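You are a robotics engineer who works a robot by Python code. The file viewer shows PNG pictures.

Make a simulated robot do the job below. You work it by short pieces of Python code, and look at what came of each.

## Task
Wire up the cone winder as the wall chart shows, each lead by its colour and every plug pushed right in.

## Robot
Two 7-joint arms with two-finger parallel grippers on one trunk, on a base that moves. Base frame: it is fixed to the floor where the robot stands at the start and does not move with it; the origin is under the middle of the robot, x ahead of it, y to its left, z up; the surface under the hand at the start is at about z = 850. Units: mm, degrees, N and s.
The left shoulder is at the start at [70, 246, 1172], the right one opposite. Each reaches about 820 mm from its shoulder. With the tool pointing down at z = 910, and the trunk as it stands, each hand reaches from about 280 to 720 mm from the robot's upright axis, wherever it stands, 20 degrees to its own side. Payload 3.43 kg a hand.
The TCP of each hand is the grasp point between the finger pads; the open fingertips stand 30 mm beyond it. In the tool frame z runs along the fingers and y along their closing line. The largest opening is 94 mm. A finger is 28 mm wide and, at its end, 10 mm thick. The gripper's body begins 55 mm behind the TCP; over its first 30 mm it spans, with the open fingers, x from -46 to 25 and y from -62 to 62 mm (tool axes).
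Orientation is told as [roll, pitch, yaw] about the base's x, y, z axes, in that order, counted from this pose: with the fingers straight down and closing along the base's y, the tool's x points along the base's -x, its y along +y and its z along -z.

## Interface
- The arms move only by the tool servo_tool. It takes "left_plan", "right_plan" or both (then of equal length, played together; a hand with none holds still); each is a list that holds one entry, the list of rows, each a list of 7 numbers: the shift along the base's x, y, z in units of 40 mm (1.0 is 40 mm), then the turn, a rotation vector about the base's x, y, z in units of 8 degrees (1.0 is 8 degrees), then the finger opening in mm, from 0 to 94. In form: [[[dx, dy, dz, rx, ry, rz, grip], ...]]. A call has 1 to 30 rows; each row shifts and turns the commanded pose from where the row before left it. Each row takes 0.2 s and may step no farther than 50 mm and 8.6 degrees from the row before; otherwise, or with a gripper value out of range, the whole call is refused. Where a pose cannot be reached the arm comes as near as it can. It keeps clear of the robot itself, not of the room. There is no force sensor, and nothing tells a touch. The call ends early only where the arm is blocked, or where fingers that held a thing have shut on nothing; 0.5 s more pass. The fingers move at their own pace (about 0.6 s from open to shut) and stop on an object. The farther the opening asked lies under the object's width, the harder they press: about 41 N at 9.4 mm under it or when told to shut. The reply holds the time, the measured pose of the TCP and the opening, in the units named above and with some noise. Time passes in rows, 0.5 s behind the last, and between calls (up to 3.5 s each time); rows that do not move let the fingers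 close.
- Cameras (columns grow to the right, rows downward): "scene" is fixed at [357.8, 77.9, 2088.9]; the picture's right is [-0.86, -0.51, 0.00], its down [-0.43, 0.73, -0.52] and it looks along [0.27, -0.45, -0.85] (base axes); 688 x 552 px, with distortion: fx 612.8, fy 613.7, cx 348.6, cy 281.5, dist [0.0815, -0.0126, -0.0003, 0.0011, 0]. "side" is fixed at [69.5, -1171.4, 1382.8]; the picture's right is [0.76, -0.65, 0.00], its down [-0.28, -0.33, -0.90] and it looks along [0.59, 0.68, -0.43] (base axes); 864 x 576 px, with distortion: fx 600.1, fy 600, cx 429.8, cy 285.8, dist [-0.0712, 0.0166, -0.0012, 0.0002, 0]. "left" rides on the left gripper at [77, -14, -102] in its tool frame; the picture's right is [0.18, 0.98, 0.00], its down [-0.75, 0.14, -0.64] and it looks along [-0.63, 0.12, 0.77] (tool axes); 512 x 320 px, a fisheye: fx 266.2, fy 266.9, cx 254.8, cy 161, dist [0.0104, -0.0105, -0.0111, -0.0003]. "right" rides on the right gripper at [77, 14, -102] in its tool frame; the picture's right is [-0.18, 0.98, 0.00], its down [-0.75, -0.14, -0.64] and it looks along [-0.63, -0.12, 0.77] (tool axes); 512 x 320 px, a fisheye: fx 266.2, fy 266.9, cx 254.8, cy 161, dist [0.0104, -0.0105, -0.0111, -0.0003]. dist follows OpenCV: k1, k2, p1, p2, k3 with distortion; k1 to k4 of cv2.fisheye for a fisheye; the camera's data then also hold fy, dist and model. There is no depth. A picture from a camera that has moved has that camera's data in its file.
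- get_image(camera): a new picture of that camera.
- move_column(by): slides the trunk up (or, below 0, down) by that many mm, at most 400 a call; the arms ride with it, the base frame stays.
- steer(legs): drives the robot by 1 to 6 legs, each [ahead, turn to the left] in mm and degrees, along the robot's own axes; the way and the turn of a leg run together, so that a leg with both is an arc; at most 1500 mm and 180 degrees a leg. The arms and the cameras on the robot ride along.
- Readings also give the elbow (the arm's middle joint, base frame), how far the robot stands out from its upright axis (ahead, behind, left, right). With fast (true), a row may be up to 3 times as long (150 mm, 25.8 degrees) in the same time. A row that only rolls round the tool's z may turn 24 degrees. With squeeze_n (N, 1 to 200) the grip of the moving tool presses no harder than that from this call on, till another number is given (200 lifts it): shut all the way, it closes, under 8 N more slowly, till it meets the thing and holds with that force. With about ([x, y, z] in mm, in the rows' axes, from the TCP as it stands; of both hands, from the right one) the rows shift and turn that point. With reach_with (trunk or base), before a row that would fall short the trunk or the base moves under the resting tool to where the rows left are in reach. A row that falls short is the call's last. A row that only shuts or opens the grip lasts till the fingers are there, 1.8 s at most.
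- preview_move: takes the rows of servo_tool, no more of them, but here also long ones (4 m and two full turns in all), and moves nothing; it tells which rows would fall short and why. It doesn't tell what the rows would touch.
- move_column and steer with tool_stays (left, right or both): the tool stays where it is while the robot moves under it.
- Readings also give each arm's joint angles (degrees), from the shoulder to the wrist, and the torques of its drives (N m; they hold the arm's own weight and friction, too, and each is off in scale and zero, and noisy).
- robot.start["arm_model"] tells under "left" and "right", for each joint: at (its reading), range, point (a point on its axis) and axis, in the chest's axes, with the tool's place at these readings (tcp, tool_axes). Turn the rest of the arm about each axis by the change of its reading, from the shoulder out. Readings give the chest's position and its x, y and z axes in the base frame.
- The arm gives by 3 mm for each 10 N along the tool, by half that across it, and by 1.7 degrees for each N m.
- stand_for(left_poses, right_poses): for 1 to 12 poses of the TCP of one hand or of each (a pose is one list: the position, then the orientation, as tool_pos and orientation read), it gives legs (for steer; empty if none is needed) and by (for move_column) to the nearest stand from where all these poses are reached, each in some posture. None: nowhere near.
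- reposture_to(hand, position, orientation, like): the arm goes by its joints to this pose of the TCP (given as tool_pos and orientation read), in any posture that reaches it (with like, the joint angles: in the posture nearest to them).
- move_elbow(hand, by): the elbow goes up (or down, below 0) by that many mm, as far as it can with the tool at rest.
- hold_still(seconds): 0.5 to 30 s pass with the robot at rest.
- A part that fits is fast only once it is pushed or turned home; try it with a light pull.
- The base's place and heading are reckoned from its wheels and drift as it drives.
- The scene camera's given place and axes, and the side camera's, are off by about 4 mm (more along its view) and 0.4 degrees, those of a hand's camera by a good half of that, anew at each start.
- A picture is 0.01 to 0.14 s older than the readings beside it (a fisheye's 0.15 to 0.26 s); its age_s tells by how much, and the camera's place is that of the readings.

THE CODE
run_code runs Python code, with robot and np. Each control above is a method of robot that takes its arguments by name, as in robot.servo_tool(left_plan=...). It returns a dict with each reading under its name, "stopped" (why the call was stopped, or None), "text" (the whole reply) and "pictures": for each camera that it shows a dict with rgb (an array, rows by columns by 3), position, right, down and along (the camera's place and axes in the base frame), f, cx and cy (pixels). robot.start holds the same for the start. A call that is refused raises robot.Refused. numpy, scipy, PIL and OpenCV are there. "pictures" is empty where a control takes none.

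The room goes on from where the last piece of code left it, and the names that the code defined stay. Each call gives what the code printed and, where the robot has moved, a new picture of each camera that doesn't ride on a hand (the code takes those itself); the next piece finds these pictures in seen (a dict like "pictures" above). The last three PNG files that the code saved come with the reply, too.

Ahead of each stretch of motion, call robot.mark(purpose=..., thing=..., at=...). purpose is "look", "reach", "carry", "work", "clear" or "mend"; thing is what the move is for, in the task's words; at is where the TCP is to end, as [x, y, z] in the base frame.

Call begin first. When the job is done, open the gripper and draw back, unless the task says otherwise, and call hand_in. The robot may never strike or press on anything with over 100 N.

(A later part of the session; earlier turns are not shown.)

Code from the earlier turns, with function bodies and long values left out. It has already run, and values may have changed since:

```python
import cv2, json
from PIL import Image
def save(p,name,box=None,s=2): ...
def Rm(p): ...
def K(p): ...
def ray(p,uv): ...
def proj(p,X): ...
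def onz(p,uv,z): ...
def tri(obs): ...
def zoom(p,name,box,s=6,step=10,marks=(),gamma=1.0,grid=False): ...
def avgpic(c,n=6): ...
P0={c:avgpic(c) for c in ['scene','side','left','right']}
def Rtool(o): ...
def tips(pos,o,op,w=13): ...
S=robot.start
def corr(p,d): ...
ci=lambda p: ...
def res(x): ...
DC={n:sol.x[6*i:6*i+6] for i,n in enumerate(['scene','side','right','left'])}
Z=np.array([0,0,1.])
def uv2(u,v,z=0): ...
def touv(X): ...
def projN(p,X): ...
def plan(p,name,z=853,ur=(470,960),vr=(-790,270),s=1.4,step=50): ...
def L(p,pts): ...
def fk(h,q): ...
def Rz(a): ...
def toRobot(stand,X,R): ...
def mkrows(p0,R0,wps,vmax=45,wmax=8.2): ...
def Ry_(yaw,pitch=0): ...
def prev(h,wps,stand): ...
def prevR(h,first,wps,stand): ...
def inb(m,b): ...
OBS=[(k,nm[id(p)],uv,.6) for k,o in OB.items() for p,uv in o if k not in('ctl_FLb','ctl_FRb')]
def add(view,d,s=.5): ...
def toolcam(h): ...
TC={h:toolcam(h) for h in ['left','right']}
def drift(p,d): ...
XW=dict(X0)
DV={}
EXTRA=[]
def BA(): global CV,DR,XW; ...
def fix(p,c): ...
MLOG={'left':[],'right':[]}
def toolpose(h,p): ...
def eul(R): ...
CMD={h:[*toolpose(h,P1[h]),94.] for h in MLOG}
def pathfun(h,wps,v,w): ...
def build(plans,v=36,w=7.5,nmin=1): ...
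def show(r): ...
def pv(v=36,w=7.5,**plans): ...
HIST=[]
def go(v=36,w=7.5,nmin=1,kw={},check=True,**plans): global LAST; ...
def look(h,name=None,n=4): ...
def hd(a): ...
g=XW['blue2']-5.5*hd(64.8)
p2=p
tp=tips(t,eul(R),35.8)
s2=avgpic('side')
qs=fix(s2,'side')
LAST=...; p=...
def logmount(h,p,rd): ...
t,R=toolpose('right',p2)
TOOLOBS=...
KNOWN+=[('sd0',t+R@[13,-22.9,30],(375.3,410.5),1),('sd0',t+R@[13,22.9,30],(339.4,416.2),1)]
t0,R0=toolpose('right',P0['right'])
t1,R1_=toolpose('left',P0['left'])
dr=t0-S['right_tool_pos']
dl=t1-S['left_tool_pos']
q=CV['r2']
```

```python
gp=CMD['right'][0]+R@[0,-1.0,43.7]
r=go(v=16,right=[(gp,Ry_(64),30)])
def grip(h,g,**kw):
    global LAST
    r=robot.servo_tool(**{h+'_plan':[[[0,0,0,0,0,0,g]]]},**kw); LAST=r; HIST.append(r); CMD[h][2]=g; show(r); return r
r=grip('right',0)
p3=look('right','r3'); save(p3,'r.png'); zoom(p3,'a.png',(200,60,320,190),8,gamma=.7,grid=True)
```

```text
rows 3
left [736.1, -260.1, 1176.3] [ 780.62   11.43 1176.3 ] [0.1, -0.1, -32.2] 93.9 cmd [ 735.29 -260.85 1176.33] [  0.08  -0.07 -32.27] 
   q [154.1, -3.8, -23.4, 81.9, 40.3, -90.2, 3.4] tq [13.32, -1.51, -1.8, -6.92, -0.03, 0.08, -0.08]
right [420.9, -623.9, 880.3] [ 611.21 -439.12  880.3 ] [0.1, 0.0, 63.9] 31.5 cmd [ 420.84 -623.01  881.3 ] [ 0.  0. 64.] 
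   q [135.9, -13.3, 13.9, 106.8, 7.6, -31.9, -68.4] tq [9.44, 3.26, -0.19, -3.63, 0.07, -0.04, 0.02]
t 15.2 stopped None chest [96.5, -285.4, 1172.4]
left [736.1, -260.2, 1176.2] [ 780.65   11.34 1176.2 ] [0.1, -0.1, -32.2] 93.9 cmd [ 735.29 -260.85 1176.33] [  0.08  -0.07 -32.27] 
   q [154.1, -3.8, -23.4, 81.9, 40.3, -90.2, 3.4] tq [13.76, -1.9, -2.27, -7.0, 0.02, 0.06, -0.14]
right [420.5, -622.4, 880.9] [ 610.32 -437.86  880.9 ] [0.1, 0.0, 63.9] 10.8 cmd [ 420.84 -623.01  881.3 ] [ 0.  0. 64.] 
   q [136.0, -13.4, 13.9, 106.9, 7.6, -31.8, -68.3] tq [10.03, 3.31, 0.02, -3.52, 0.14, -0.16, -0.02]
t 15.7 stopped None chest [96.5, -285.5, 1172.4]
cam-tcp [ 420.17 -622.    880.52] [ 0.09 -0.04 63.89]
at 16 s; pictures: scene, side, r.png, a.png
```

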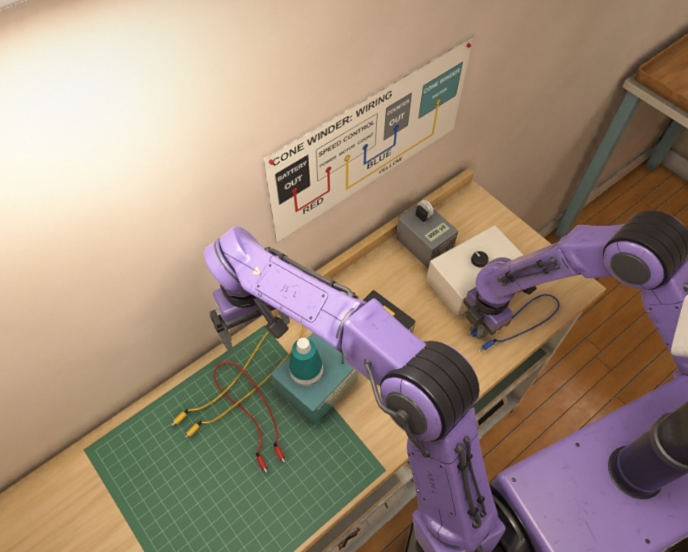

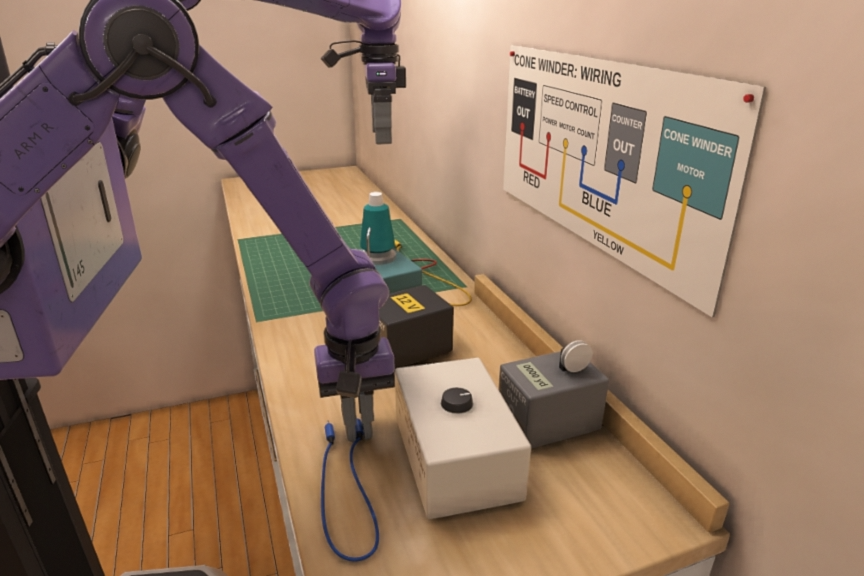

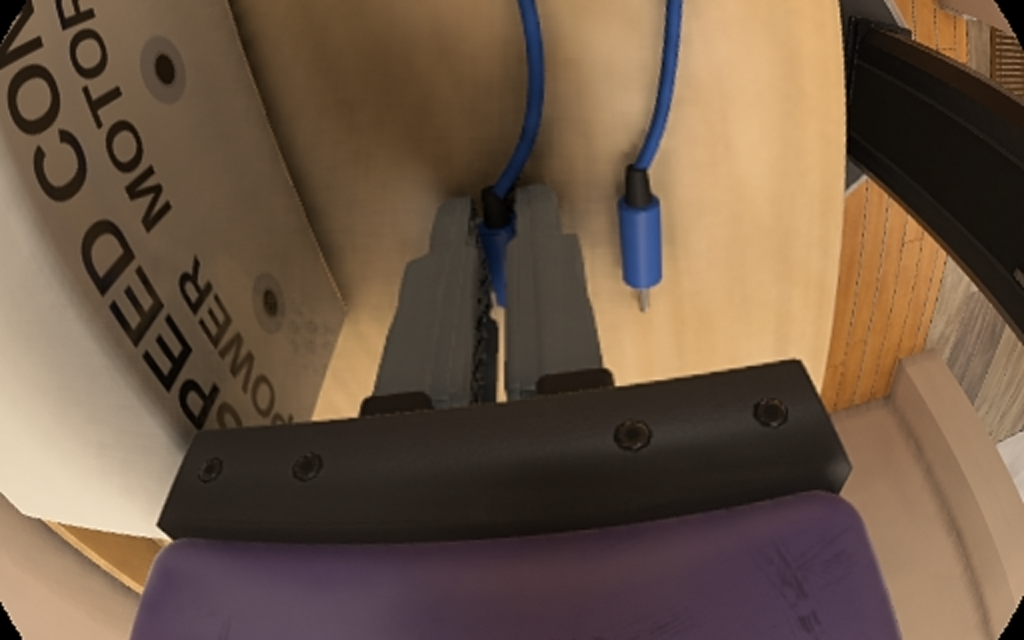

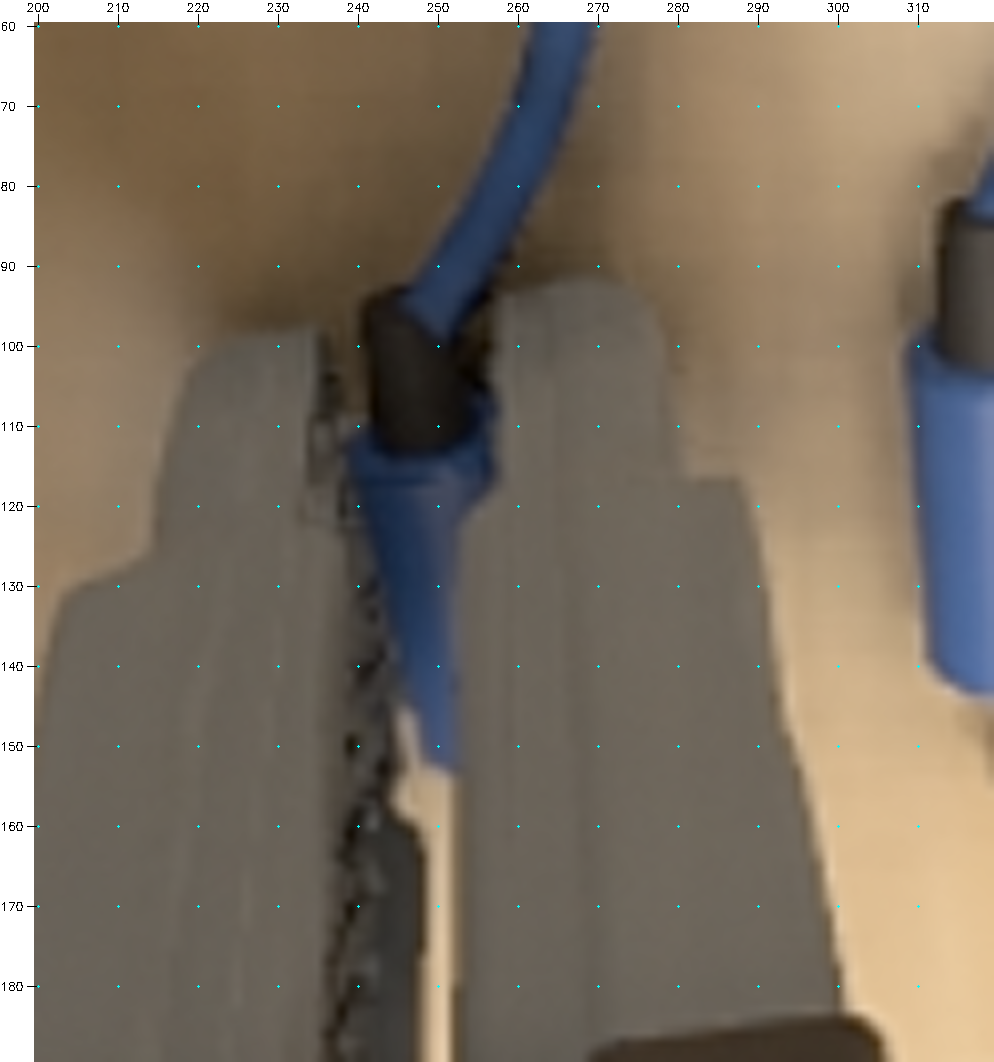

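```python
from scipy.ndimage import map_coordinates, gaussian_filter
from scipy.optimize import minimize
def samp(p,X,ch=None):
    m=projN(p,X.reshape(-1,3)); a=np.asarray(p['rgb'],float); a=a.mean(2) if ch is None else a@np.array(ch,float)
    return map_coordinates(a,[m[:,1],m[:,0]],order=1,mode='nearest').reshape(X.shape[:-1])
def rect(p,O,head,ar=(-40,40),zr=(-20,50),s=8):
    e=hd(head-90)
    aa,zz=np.meshgrid(ar[0]+np.arange(int((ar[1]-ar[0])*s)+1)/s,zr[1]-np.arange(int((zr[1]-zr[0])*s)+1)/s)
    X=O+aa[...,None]*e+zz[...,None]*Z
    m=projN(p,X.reshape(-1,3)).reshape(*aa.shape,2).astype(np.float32)
    return cv2.remap(np.array(p['rgb'],np.float32),m[...,0],m[...,1],cv2.INTER_CUBIC)
def findsock(p,O,head,rng=5,r0=2.75):
    e=hd(head-90); an=np.linspace(0,2*np.pi,48,endpoint=False); c=np.cos(an)[:,None]*e+np.sin(an)[:,None]*Z
    g=np.asarray(p['rgb'],float).mean(2)
    def sm(X): m=projN(p,X); return map_coordinates(g,[m[:,1],m[:,0]],order=1,mode='nearest')
    def f(x):
        C=O+x[0]*e+x[1]*Z
        return -sum((sm(C+(r0+d)*c)-sm(C+(r0-d)*c)).mean() for d in(.35,.7))
    b=min(((f((a,z)),a,z) for a in np.arange(-rng,rng+.1,.5) for z in np.arange(-rng,rng+.1,.5)))
    s=minimize(f,b[1:],method='Nelder-Mead',options=dict(xatol=.01,fatol=.001,initial_simplex=np.array(b[1:])+np.array([[0,0],[.3,0],[0,.3]])))
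    uv=proj(p,O+s.x[0]*e+s.x[1]*Z); print('sock offset',s.x,round(-s.fun,1),uv); return tuple(uv)
def plugcurves(F,d):
    # F: centre of the body's front face, d: pointing direction
    a=np.cross(d,Z) if abs(d[2])<.9 else np.cross(d,[1,0,0]); a/=np.linalg.norm(a); b=np.cross(a,d)
    an=np.linspace(0,2*np.pi,41); c=np.cos(an)[:,None]*a+np.sin(an)[:,None]*b
    return [F+s*d+r*c for s,r in [(0,5.5),(-26,5.5),(-26,3.9),(-35.5,3.0),(12.5,1.75),(14,.3)]]+[np.array([F-36*d,F+14*d])]
def over(p,name,box,curves,s=10,gamma=.6,gain=1,step=10):
    q=dict(p);q['rgb']=np.asarray(p['rgb'],float)*gain
    zoom(q,name,box,s,gamma=gamma,step=step); a=np.array(Image.open(name))
    for c in curves:
        m=projN(p,c); m=np.round(((m-box[:2]+.5)*s-.5+[34,22])*16).astype(np.int32)
        cv2.polylines(a,[m],False,(0,255,0),1,cv2.LINE_AA,4)
    Image.fromarray(a).save(name)
q3=fix(p3,'right')
OBS[:]=[o for o in OBS if not(o[1]=='r2' and o[0] in('POWER','MOTOR')) and not (o[0]=='POWER' and o[1]=='sd0')]
for v,q in (('r2',CV['r2']),('r3',q3)):
    add(v,{k:findsock(q,XW[k],-26.6) for k in('POWER','MOTOR')},.3)
BA()
for k in ['blue1','POWER','MOTOR','COUNT']: print(k,XW[k])
q3=CV['r3']
ims=[rect(CV[v],XW['MOTOR'],-26.6,(-100,25),(-40,50),5) for v in('r2','r3')]
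save(np.clip(np.hstack(ims)*1.5,0,255),'b.png',s=1)
over(q3,'a.png',(230,70,340,180),plugcurves(XW['blue1']+13*hd(64),hd(64))+plugcurves(XW['blue2']+13*hd(63.9),hd(63.9)))
def ctool(h,q):
    # tool pose that belongs to a corrected view
    tc=corr(TC[h],DC[h]); R=Rm(q).T@Rm(tc); return q['position']-R@tc['position'],R
t,R=ctool('right',q3);print(t,eul(R),R.T@(XW['blue2']+13*hd(63.9)-t))
```

```text
sock offset [-0.53 -1.02] 29.0 [159.47 106.16]
sock offset [-0.52 -0.37] 43.7 [126.85  12.69]
sock offset [-0.37 -3.15] 35.3 [134.52 149.86]
sock offset [ 0.89 -2.57] 47.3 [81.49 32.79]
rms 0.45 drift [ 3.6  -0.55  0.44] {'scene': array([ 1.08, -2.02,  1.72, -0.14, -0.58, -0.06]), 'side': array([ 0.75, -2.97,  0.58,  0.27, -0.  , -0.06]), 'right': array([ 1.62,  0.75,  0.75, -0.11, -0.1 ,  0.04]), 'left': array([0.94, 0.05, 0.66, 0.04, 0.05, 0.12])}
blue1 [ 389.83 -600.1   855.47]
POWER [ 463.08 -658.88  888.48]
MOTOR [ 436.56 -712.62  888.5 ]
COUNT [ 410.03 -766.38  888.51]
[ 421.08 -621.66  881.17] [ 0.07 -0.05 63.89] [-18.67  -0.61  25.72]
at 16 s; pictures: b.png, a.png
```

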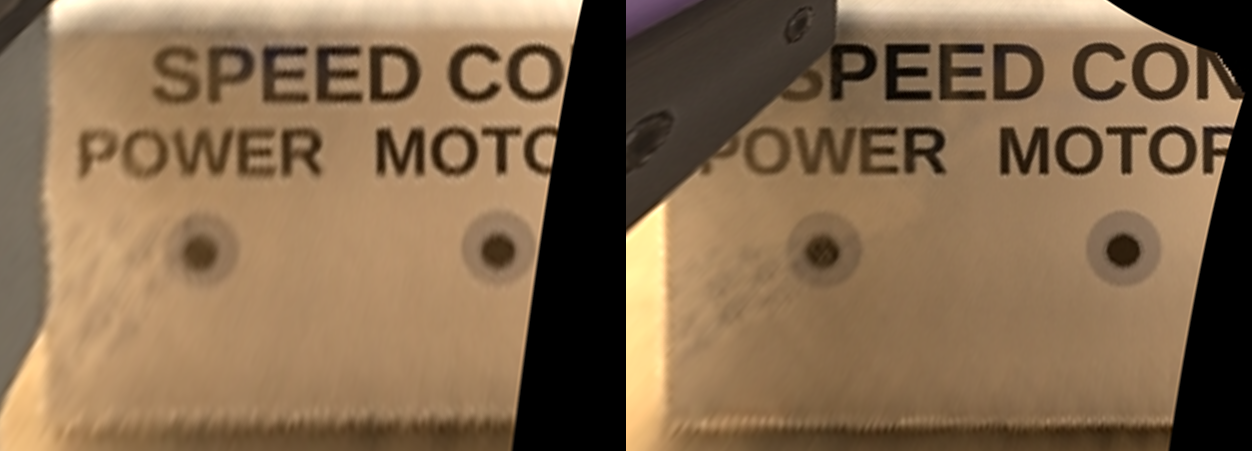

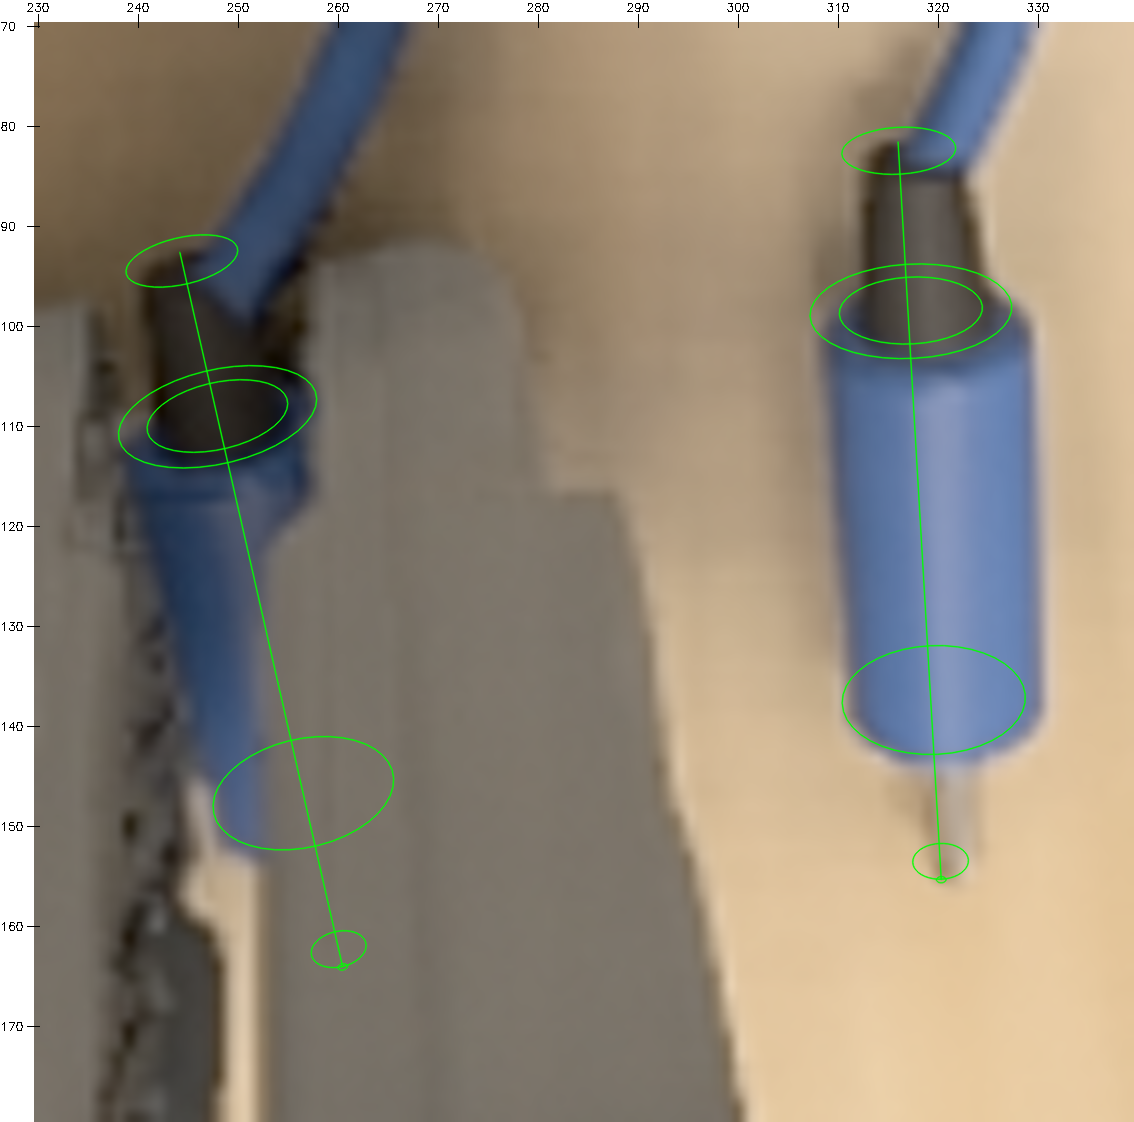

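```python
FT=np.array([-19.3,-0.2,25.7]); HC=-26.3
def pre(sock,head,gap,FT,R=None):
    R=Ry_(head) if R is None else R
    return sock-(14+gap)*hd(head)-R@FT
tg=pre(XW['COUNT'],HC,9,FT); print(touv(tg))
robot.mark(purpose='carry',thing='blue plug to the COUNT socket of the speed control',at=list(tg))
r=go(v=30,right=[(uv2(608,-445,905),Ry_(58),0),(uv2(594,-545,918),Ry_(-18),0),(tg,Ry_(HC),0)])
r=robot.hold_still(seconds=.5);LAST=r;show(r)
p4=look('right','r4'); save(p4,'r.png'); s4=avgpic('side')
q=fix(p4,'right');t,R=ctool('right',q)
def ring(O,head,rs=(3.25,7.5)):
    an=np.linspace(0,2*np.pi,41);c=np.cos(an)[:,None]*hd(head-90)+np.sin(an)[:,None]*Z
    return [O+r*c for r in rs]
cur=plugcurves(t+R@FT,-R[:,0])+ring(XW['COUNT'],HC)+ring(XW['MOTOR'],HC)
over(q,'a.png',(215,80,385,200),cur,s=8)
over(fix(s4,'side'),'b.png',(360,425,440,505),cur,s=12,gamma=1)
```

```text
[ 608.4  -571.9   914.21]
rows 13
left [736.1, -260.1, 1176.3] [ 780.62   11.43 1176.3 ] [0.1, -0.1, -32.2] 93.9 cmd [ 735.29 -260.85 1176.33] [  0.08  -0.07 -32.27] 
   q [154.1, -3.8, -23.4, 81.9, 40.3, -90.3, 3.4] tq [13.71, -1.78, -2.25, -7.15, 0.01, -0.03, -0.06]
right [372.8, -747.8, 915.0] [ 609.08 -572.02  915.  ] [0.1, 0.0, -26.3] 10.8 cmd [ 372.2  -747.45  914.21] [  0.    0.  -26.3] 
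   q [139.1, -10.9, -6.2, 108.1, 32.9, -39.0, -12.7] tq [9.7, 0.69, -1.59, -3.84, 0.14, -0.05, 0.01]
t 19.0 stopped None chest [96.5, -285.4, 1172.0]
left [736.1, -260.3, 1176.3] [ 780.69   11.25 1176.3 ] [0.1, -0.1, -32.2] 93.9 cmd [ 735.29 -260.85 1176.33] [  0.08  -0.07 -32.27] 
   q [154.1, -3.8, -23.4, 81.9, 40.3, -90.3, 3.4] tq [13.84, -1.85, -2.04, -7.13, 0.01, 0.04, -0.1]
right [372.7, -747.9, 914.8] [ 609.02 -572.14  914.8 ] [0.1, 0.1, -26.3] 10.8 cmd [ 372.2  -747.45  914.21] [  0.    0.  -26.3] 
   q [139.1, -10.9, -6.2, 108.1, 32.9, -39.0, -12.7] tq [10.07, 0.92, -1.42, -3.78, 0.13, -0.13, -0.05]
t 19.5 stopped None chest [96.5, -285.6, 1171.9]
cam-tcp [ 372.49 -747.1   914.56] [ -0.01   0.1  -26.36]
at 19 s; pictures: scene, side, r.png, a.png, b.png
```

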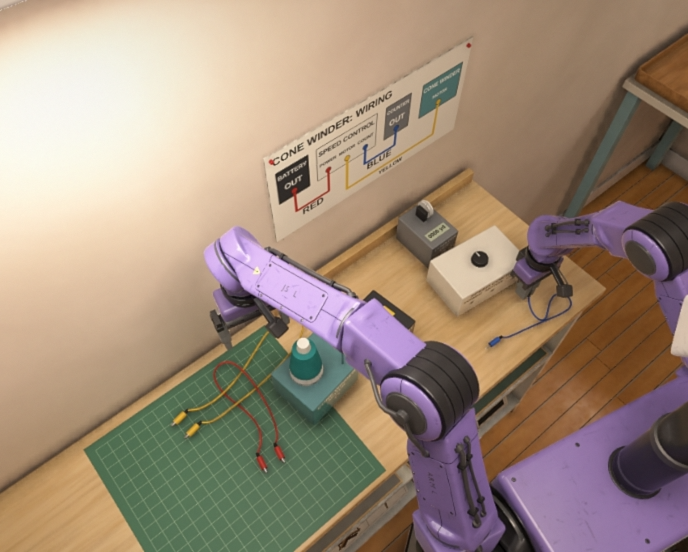

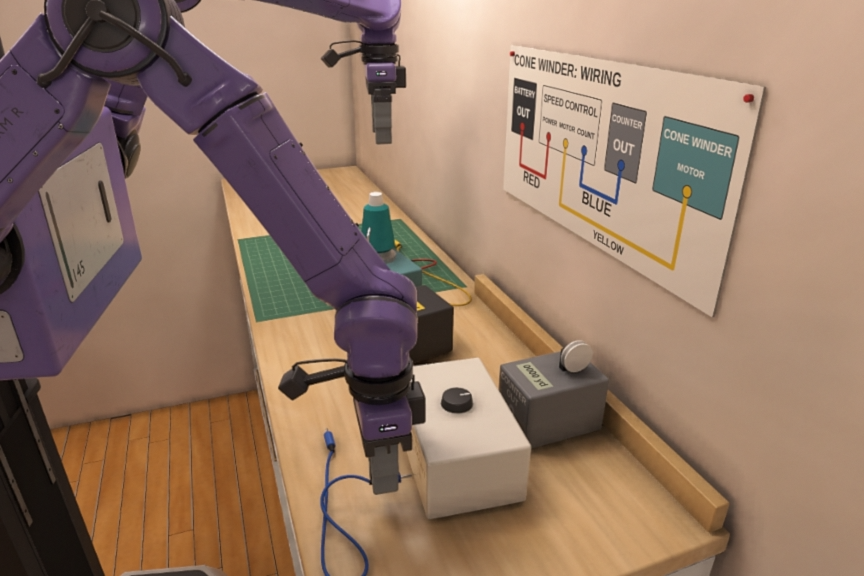

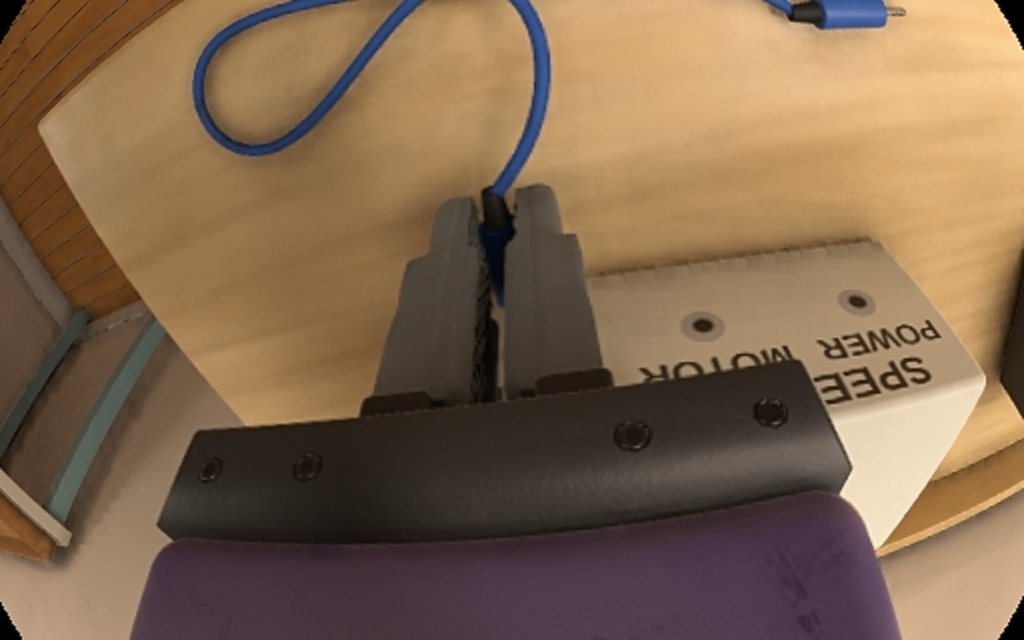

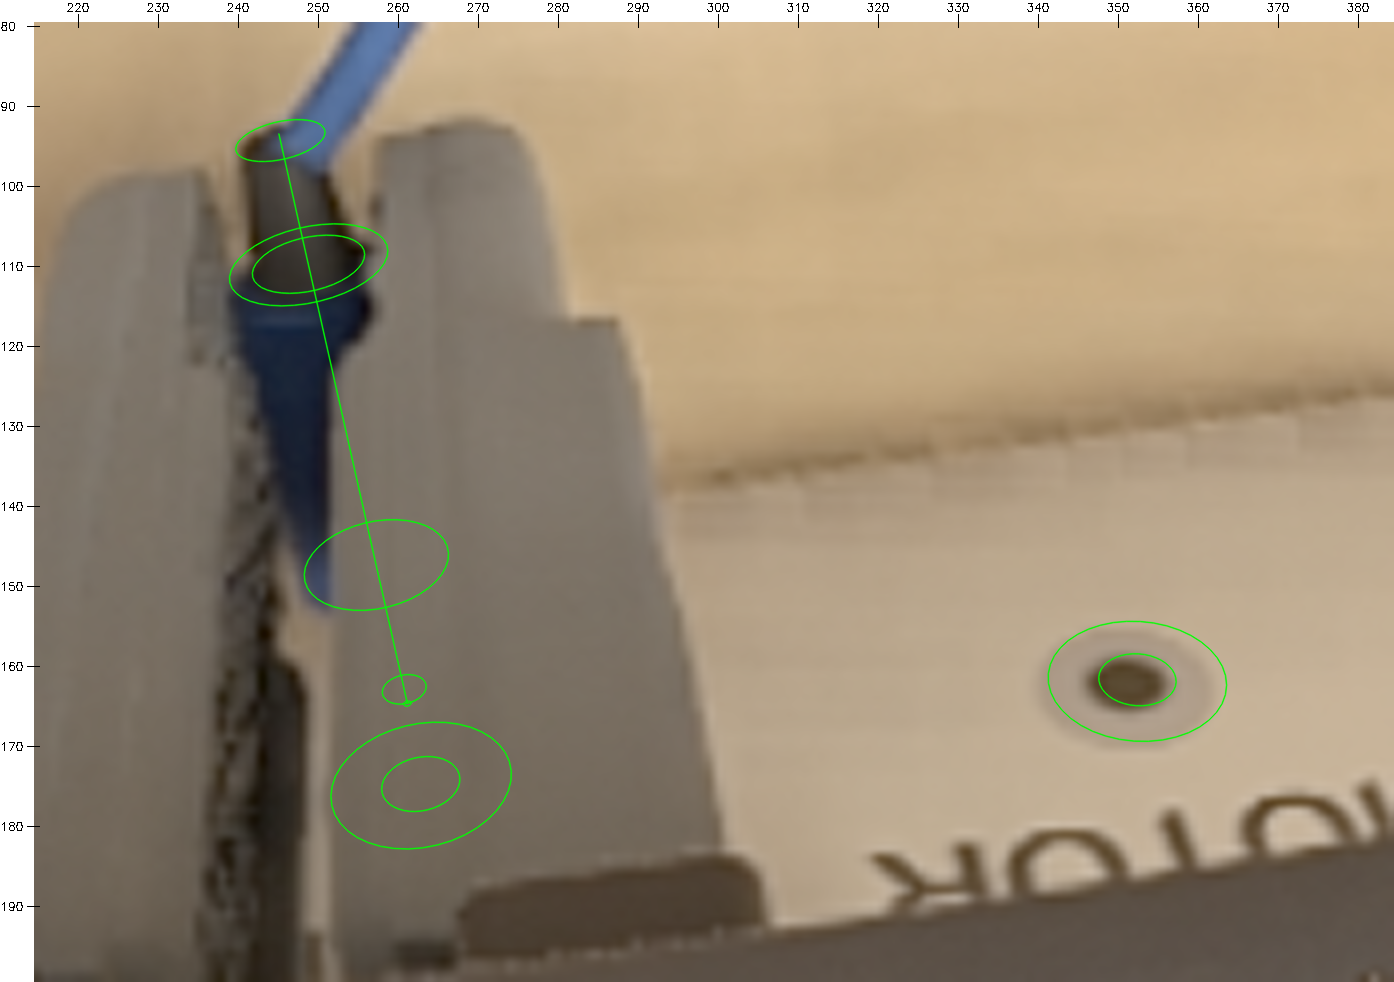

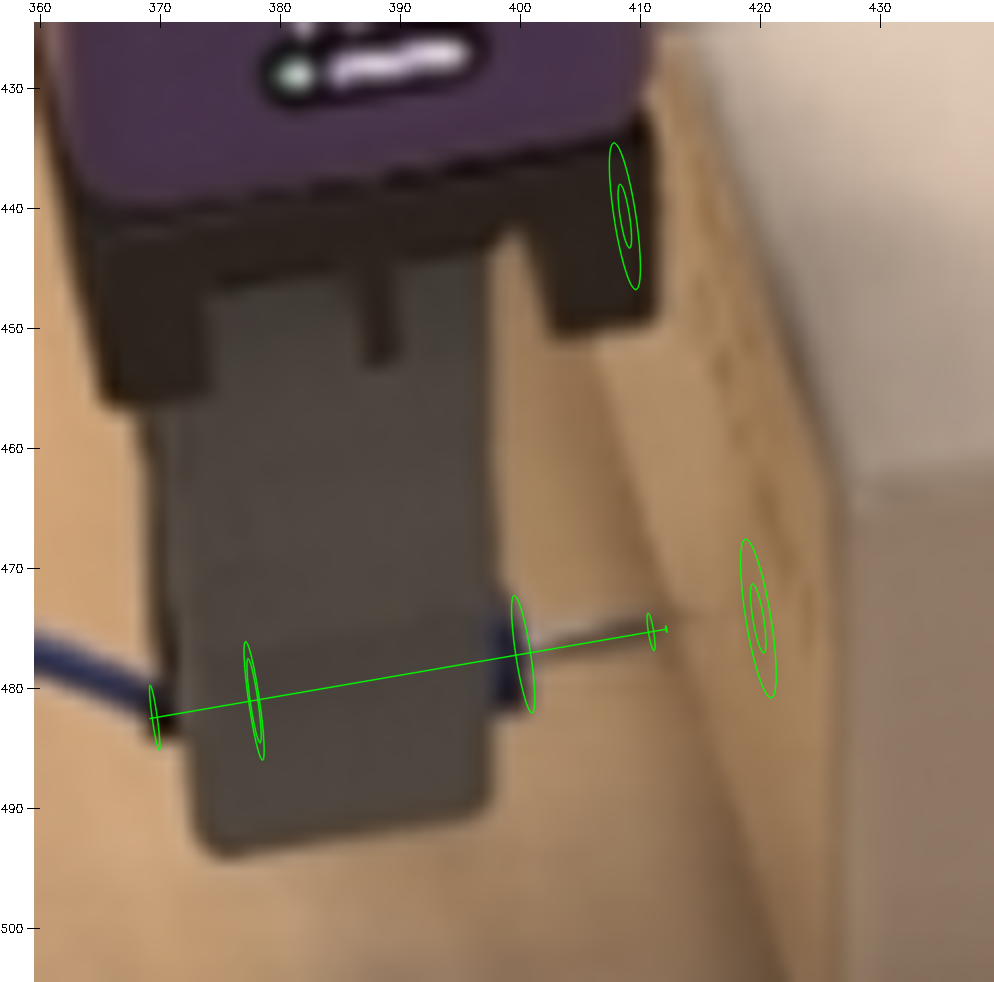

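```python
OBS[:]=[o for o in OBS if not(o[1] in('r2','r3') and o[0] in('POWER','MOTOR'))]
for v,q in (('r2',CV['r2']),('r3',CV['r3']),('r4',fix(p4,'right'))):
    add(v,{k:findsock(q,XW[k],HC,r0=3.25) for k in('POWER','MOTOR')},.25)
add('r4',{'ctl_FL':(493,189.5)},1.)
BA()
for k in ['POWER','MOTOR','COUNT']: print(k,XW[k])
d=XW['POWER']-XW['MOTOR'];print(np.linalg.norm(d),np.degrees(np.arctan2(d[1],d[0]))-90)
t,R=ctool('right',CV['r4']);print(t,eul(R),R.T@(XW['COUNT']-t)-FT)
print(DV)
```

```text
sock offset [0.21 0.1 ] 36.1 [159.36 105.98]
sock offset [-0.4  -0.16] 57.6 [127.1   12.92]
sock offset [-0.56  0.18] 45.4 [134.76 151.03]
sock offset [-0.62 -0.04] 80.8 [82.06 34.17]
sock offset [1.36 0.79] 84.5 [428.29 150.45]
sock offset [1.07 0.51] 91.7 [351.11 162.41]
rms 0.46 drift [ 3.48 -0.64  0.44] {'scene': array([ 0.68, -1.7 ,  1.28, -0.17, -0.6 , -0.06]), 'side': array([ 0.77, -2.9 ,  0.28,  0.26, -0.01, -0.04]), 'right': array([ 1.84,  0.69,  0.08, -0.07, -0.05,  0.06]), 'left': array([0.97, 0.07, 0.57, 0.05, 0.06, 0.14])}
POWER [ 463.23 -659.28  888.68]
MOTOR [ 436.52 -713.01  888.68]
COUNT [ 409.81 -766.76  888.69]
60.001688402158734 -26.425475271469047
[ 372.47 -746.82  914.46] [ -0.     0.11 -26.34] [-23.06  -1.1   -0.02]
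{'r0': array([ 0.03, -0.05,  0.11, -0.01, -0.01, -0.01]), 'l0': array([ 0.01, -0.01, -0.04, -0.  ,  0.  , -0.  ]), 'r1': array([ 0.03, -0.04,  0.03, -0.  ,  0.  ,  0.01]), 'l1': array([ 0.12,  0.09, -0.03,  0.01, -0.  ,  0.01]), 'r2': array([ 0.12, -0.29, -1.14, -0.02,  0.  , -0.01]), 'r3': array([-0.9 ,  0.4 , -0.06,  0.01,  0.02,  0.01]), 'r4': array([ 0.18, -0.19, -0.04, -0.01, -0.01,  0.01])}
at 19 s; pictures: none, as the robot has not moved
```

```python
def shift(a,b,box):
    A=np.asarray(a['rgb'],np.float32).mean(2);B=np.asarray(b['rgb'],np.float32).mean(2)
    T=A[box[1]:box[3],box[0]:box[2]]; m=45
    x0=max(0,box[0]-m);y0=max(0,box[1]-m)
    c=cv2.matchTemplate(B[y0:box[3]+m,x0:box[2]+m],T,cv2.TM_CCOEFF_NORMED);_,mx,_,l=cv2.minMaxLoc(c)
    W=np.array([[1,0,x0+l[0]],[0,1,y0+l[1]]],np.float32)
    try: mx,W=cv2.findTransformECC(T,B,W,cv2.MOTION_TRANSLATION,(3,100,1e-6),None,3)
    except Exception as e: pass
    return W[:,2]-box[:2],round(mx,3)
c0=CMD['right'][0].copy(); dd=hd(-26.4); lat=R@[0,-1.1,0]
robot.mark(purpose='work',thing='push the blue plug into the COUNT socket',at=list(c0+lat+24*dd))
r=go(v=3.5,right=[(c0+lat+4*dd,Ry_(-26.4),0),(c0+lat+17*dd,Ry_(-26.4),0)])
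p5=look('right'); s5=avgpic('side')
print('box',shift(s4,s5,(435,380,480,420)),shift(s4,s5,(480,430,540,515)),'finger',shift(s4,s5,(365,470,403,500)))
q=fix(p5,'right');t,R=ctool('right',q);print(R.T@(XW['COUNT']-t)-FT)
for k in('POWER','MOTOR'): findsock(q,XW[k],HC,r0=3.25)
cur=plugcurves(t+R@FT,-R[:,0])+ring(XW['COUNT'],HC)+ring(XW['MOTOR'],HC)
over(q,'a.png',(215,80,385,200),cur,s=6)
zoom(s5,'b.png',(360,425,440,505),s=10)
```

```text
rows 5
left [735.7, -260.6, 1176.5] [ 780.42   10.83 1176.5 ] [0.1, -0.1, -32.2] 93.9 cmd [ 735.29 -260.85 1176.33] [  0.08  -0.07 -32.27] 
   q [154.1, -3.8, -23.4, 81.9, 40.3, -90.3, 3.4] tq [13.8, -1.31, -2.07, -7.05, 0.02, 0.02, -0.04]
right [385.2, -756.0, 915.0] [ 623.56 -575.4   915.  ] [0.0, 0.2, -26.5] 10.8 cmd [ 386.94 -756.    914.21] [  0.    0.  -26.4] 
   q [137.0, -11.1, -6.8, 103.9, 32.9, -41.5, -10.7] tq [10.42, 1.36, -0.9, -4.93, 0.34, 0.19, -0.12]
t 21.0 stopped None chest [96.1, -285.7, 1171.9]
cam-tcp [ 385.96 -756.49  914.29] [ -0.07   0.25 -26.55]
box (array([ 1.86, -0.04]), 0.823) (array([-0.04, -0.09]), 1.0) finger (array([13.82, -1.59]), 0.977)
[-6.74  1.71 -0.22]
sock offset [3.11 2.03] 84.4 [434.36 133.03]
sock offset [2.24 1.8 ] 89.0 [354.2  144.18]
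at 21 s; pictures: scene, side, a.png, b.png
```

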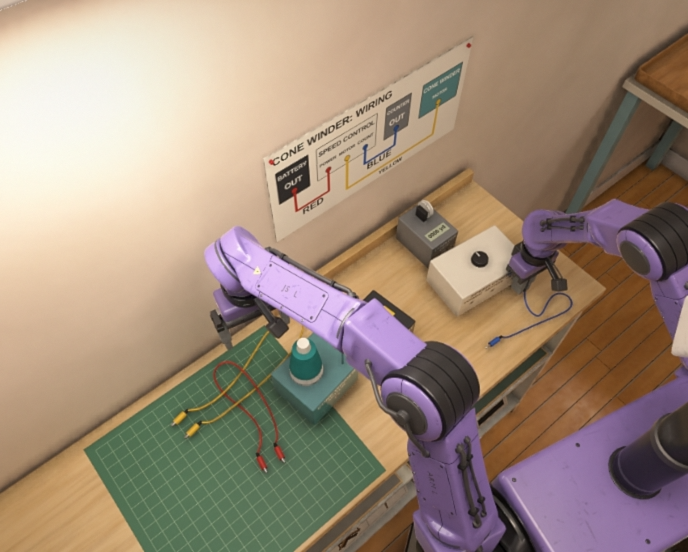

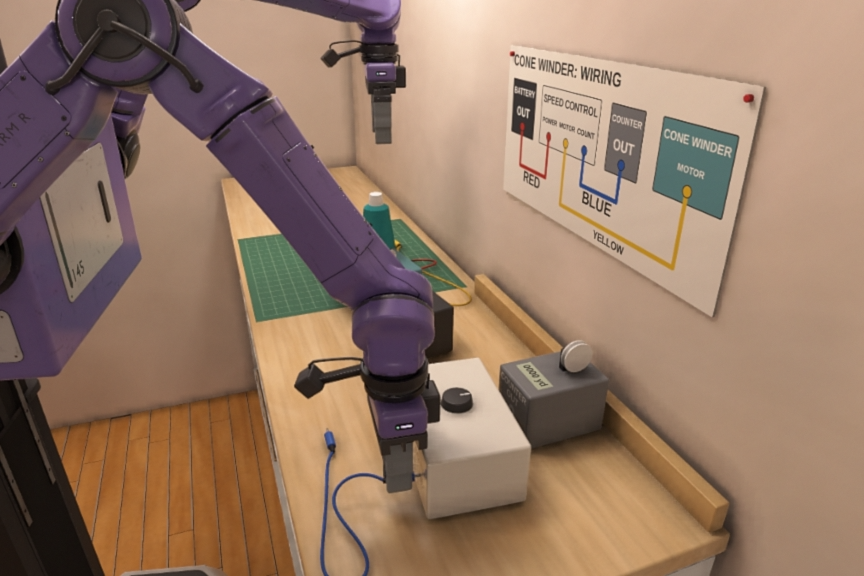

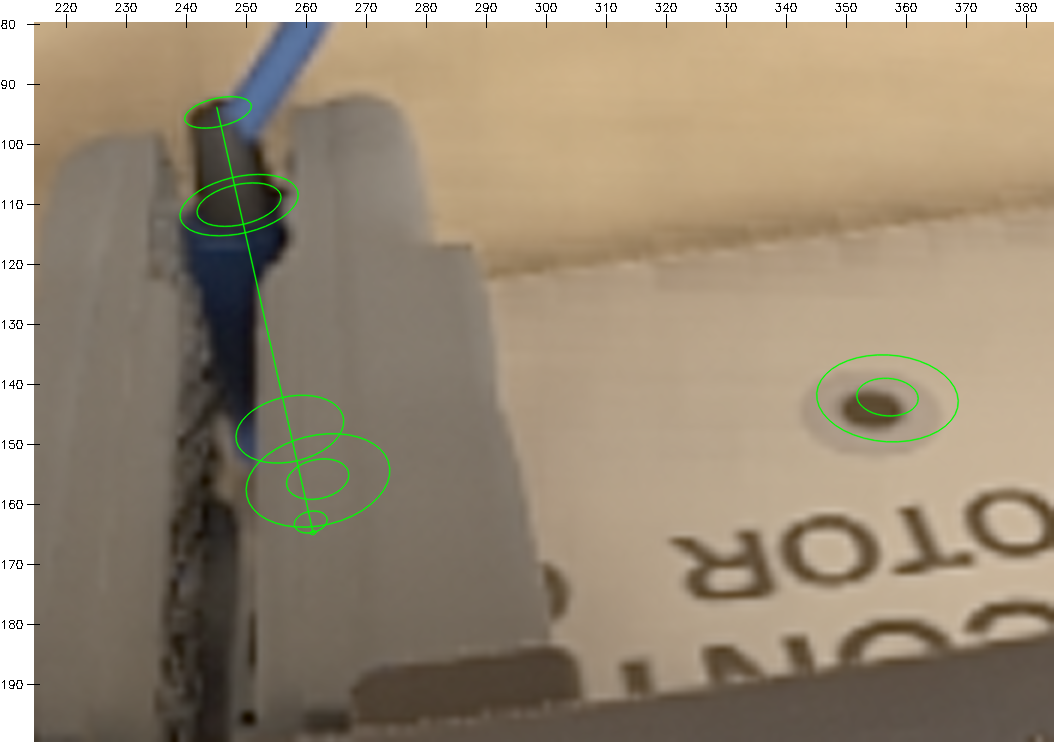

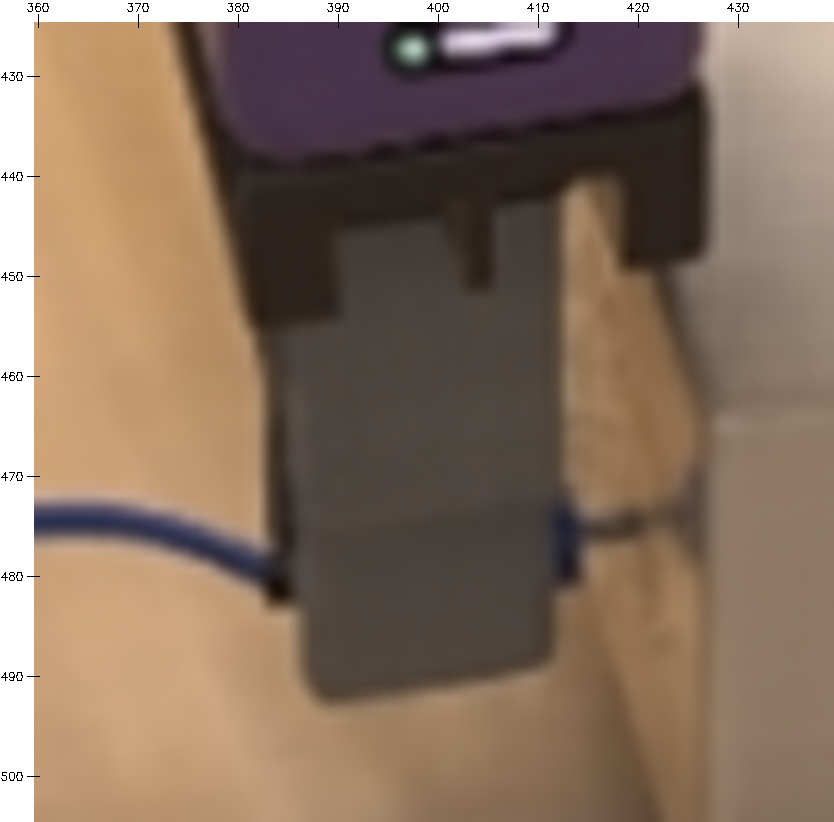

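```python
def rest(s=.5):
    global LAST
    LAST=robot.hold_still(seconds=s); HIST.append(LAST); show(LAST)
r=go(v=3.5,right=[(c0+lat+26*dd,Ry_(-26.4),0)]); rest()
def pnpface(q,names,head):
    # shift of the box (along, right) seen from this view, with the height held
    out=[]
    for k in names:
        uv=findsock(q,XW[k],head,r0=3.25,rng=7); d=onz(q,uv,XW[k][2])-XW[k]; out.append([d@hd(head),d@hd(head-90)])
    return np.array(out)
p6=look('right'); s6=avgpic('side')
print('box',shift(s4,s6,(480,430,540,515)),'finger',shift(s4,s6,(365,470,397,500)))
q=fix(p6,'right');t,R=ctool('right',q);print(R.T@(XW['COUNT']-t)-FT)
print(pnpface(q,('POWER','MOTOR'),HC),'plug in grip',shift(p4,p6,(240,98,256,120)))
cur=plugcurves(t+R@FT,-R[:,0])+ring(XW['COUNT'],HC)+ring(XW['MOTOR'],HC)
over(q,'a.png',(215,80,385,200),cur,s=6)
zoom(s6,'b.png',(370,425,450,525),s=10)
```

```text
rows 3
left [735.1, -259.2, 1177.3] [ 779.37   11.93 1177.3 ] [0.1, -0.2, -32.2] 93.9 cmd [ 735.29 -260.85 1176.33] [  0.08  -0.07 -32.27] 
   q [154.1, -3.8, -23.4, 81.9, 40.3, -90.3, 3.4] tq [13.55, -1.44, -2.04, -7.05, 0.03, 0.02, -0.09]
right [391.2, -758.2, 914.7] [ 629.95 -575.39  914.7 ] [0.0, 0.5, -26.5] 10.8 cmd [ 395.   -760.    914.21] [  0.    0.  -26.4] 
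   q [136.0, -11.2, -7.1, 102.0, 32.9, -43.0, -9.7] tq [11.45, 0.59, -0.61, -6.54, 0.58, 1.23, -0.1]
t 22.1 stopped None chest [93.3, -285.5, 1172.9]
left [734.9, -259.0, 1177.4] [ 779.11   12.05 1177.4 ] [0.1, -0.2, -32.2] 93.9 cmd [ 735.29 -260.85 1176.33] [  0.08  -0.07 -32.27] 
   q [154.1, -3.8, -23.4, 81.9, 40.3, -90.3, 3.4] tq [13.82, -1.27, -1.81, -7.12, 0.05, 0.06, -0.09]
right [391.3, -758.2, 914.7] [ 630.04 -575.35  914.7 ] [0.0, 0.5, -26.5] 10.8 cmd [ 395.   -760.    914.21] [  0.    0.  -26.4] 
   q [136.0, -11.2, -7.1, 101.9, 32.8, -43.0, -9.7] tq [11.81, 0.59, -0.51, -6.32, 0.6, 1.22, -0.14]
t 22.6 stopped None chest [93.2, -285.4, 1172.9]
cam-tcp [ 391.56 -757.25  914.97] [  0.06   0.46 -26.5 ]
box (array([ 0.3, -0.2]), 0.998) finger (array([18.71, -2.47]), 0.993)
[-1.49 -0.19  0.41]
sock offset [0.22 1.65] 83.8 [436.1  125.34]
sock offset [0.01 1.5 ] 87.1 [354.59 136.2 ]
[[ 1.23 -1.11]
 [ 1.12 -0.49]] plug in grip (array([ 0.14, -0.16]), 0.981)
at 23 s; pictures: scene, side, a.png, b.png
```

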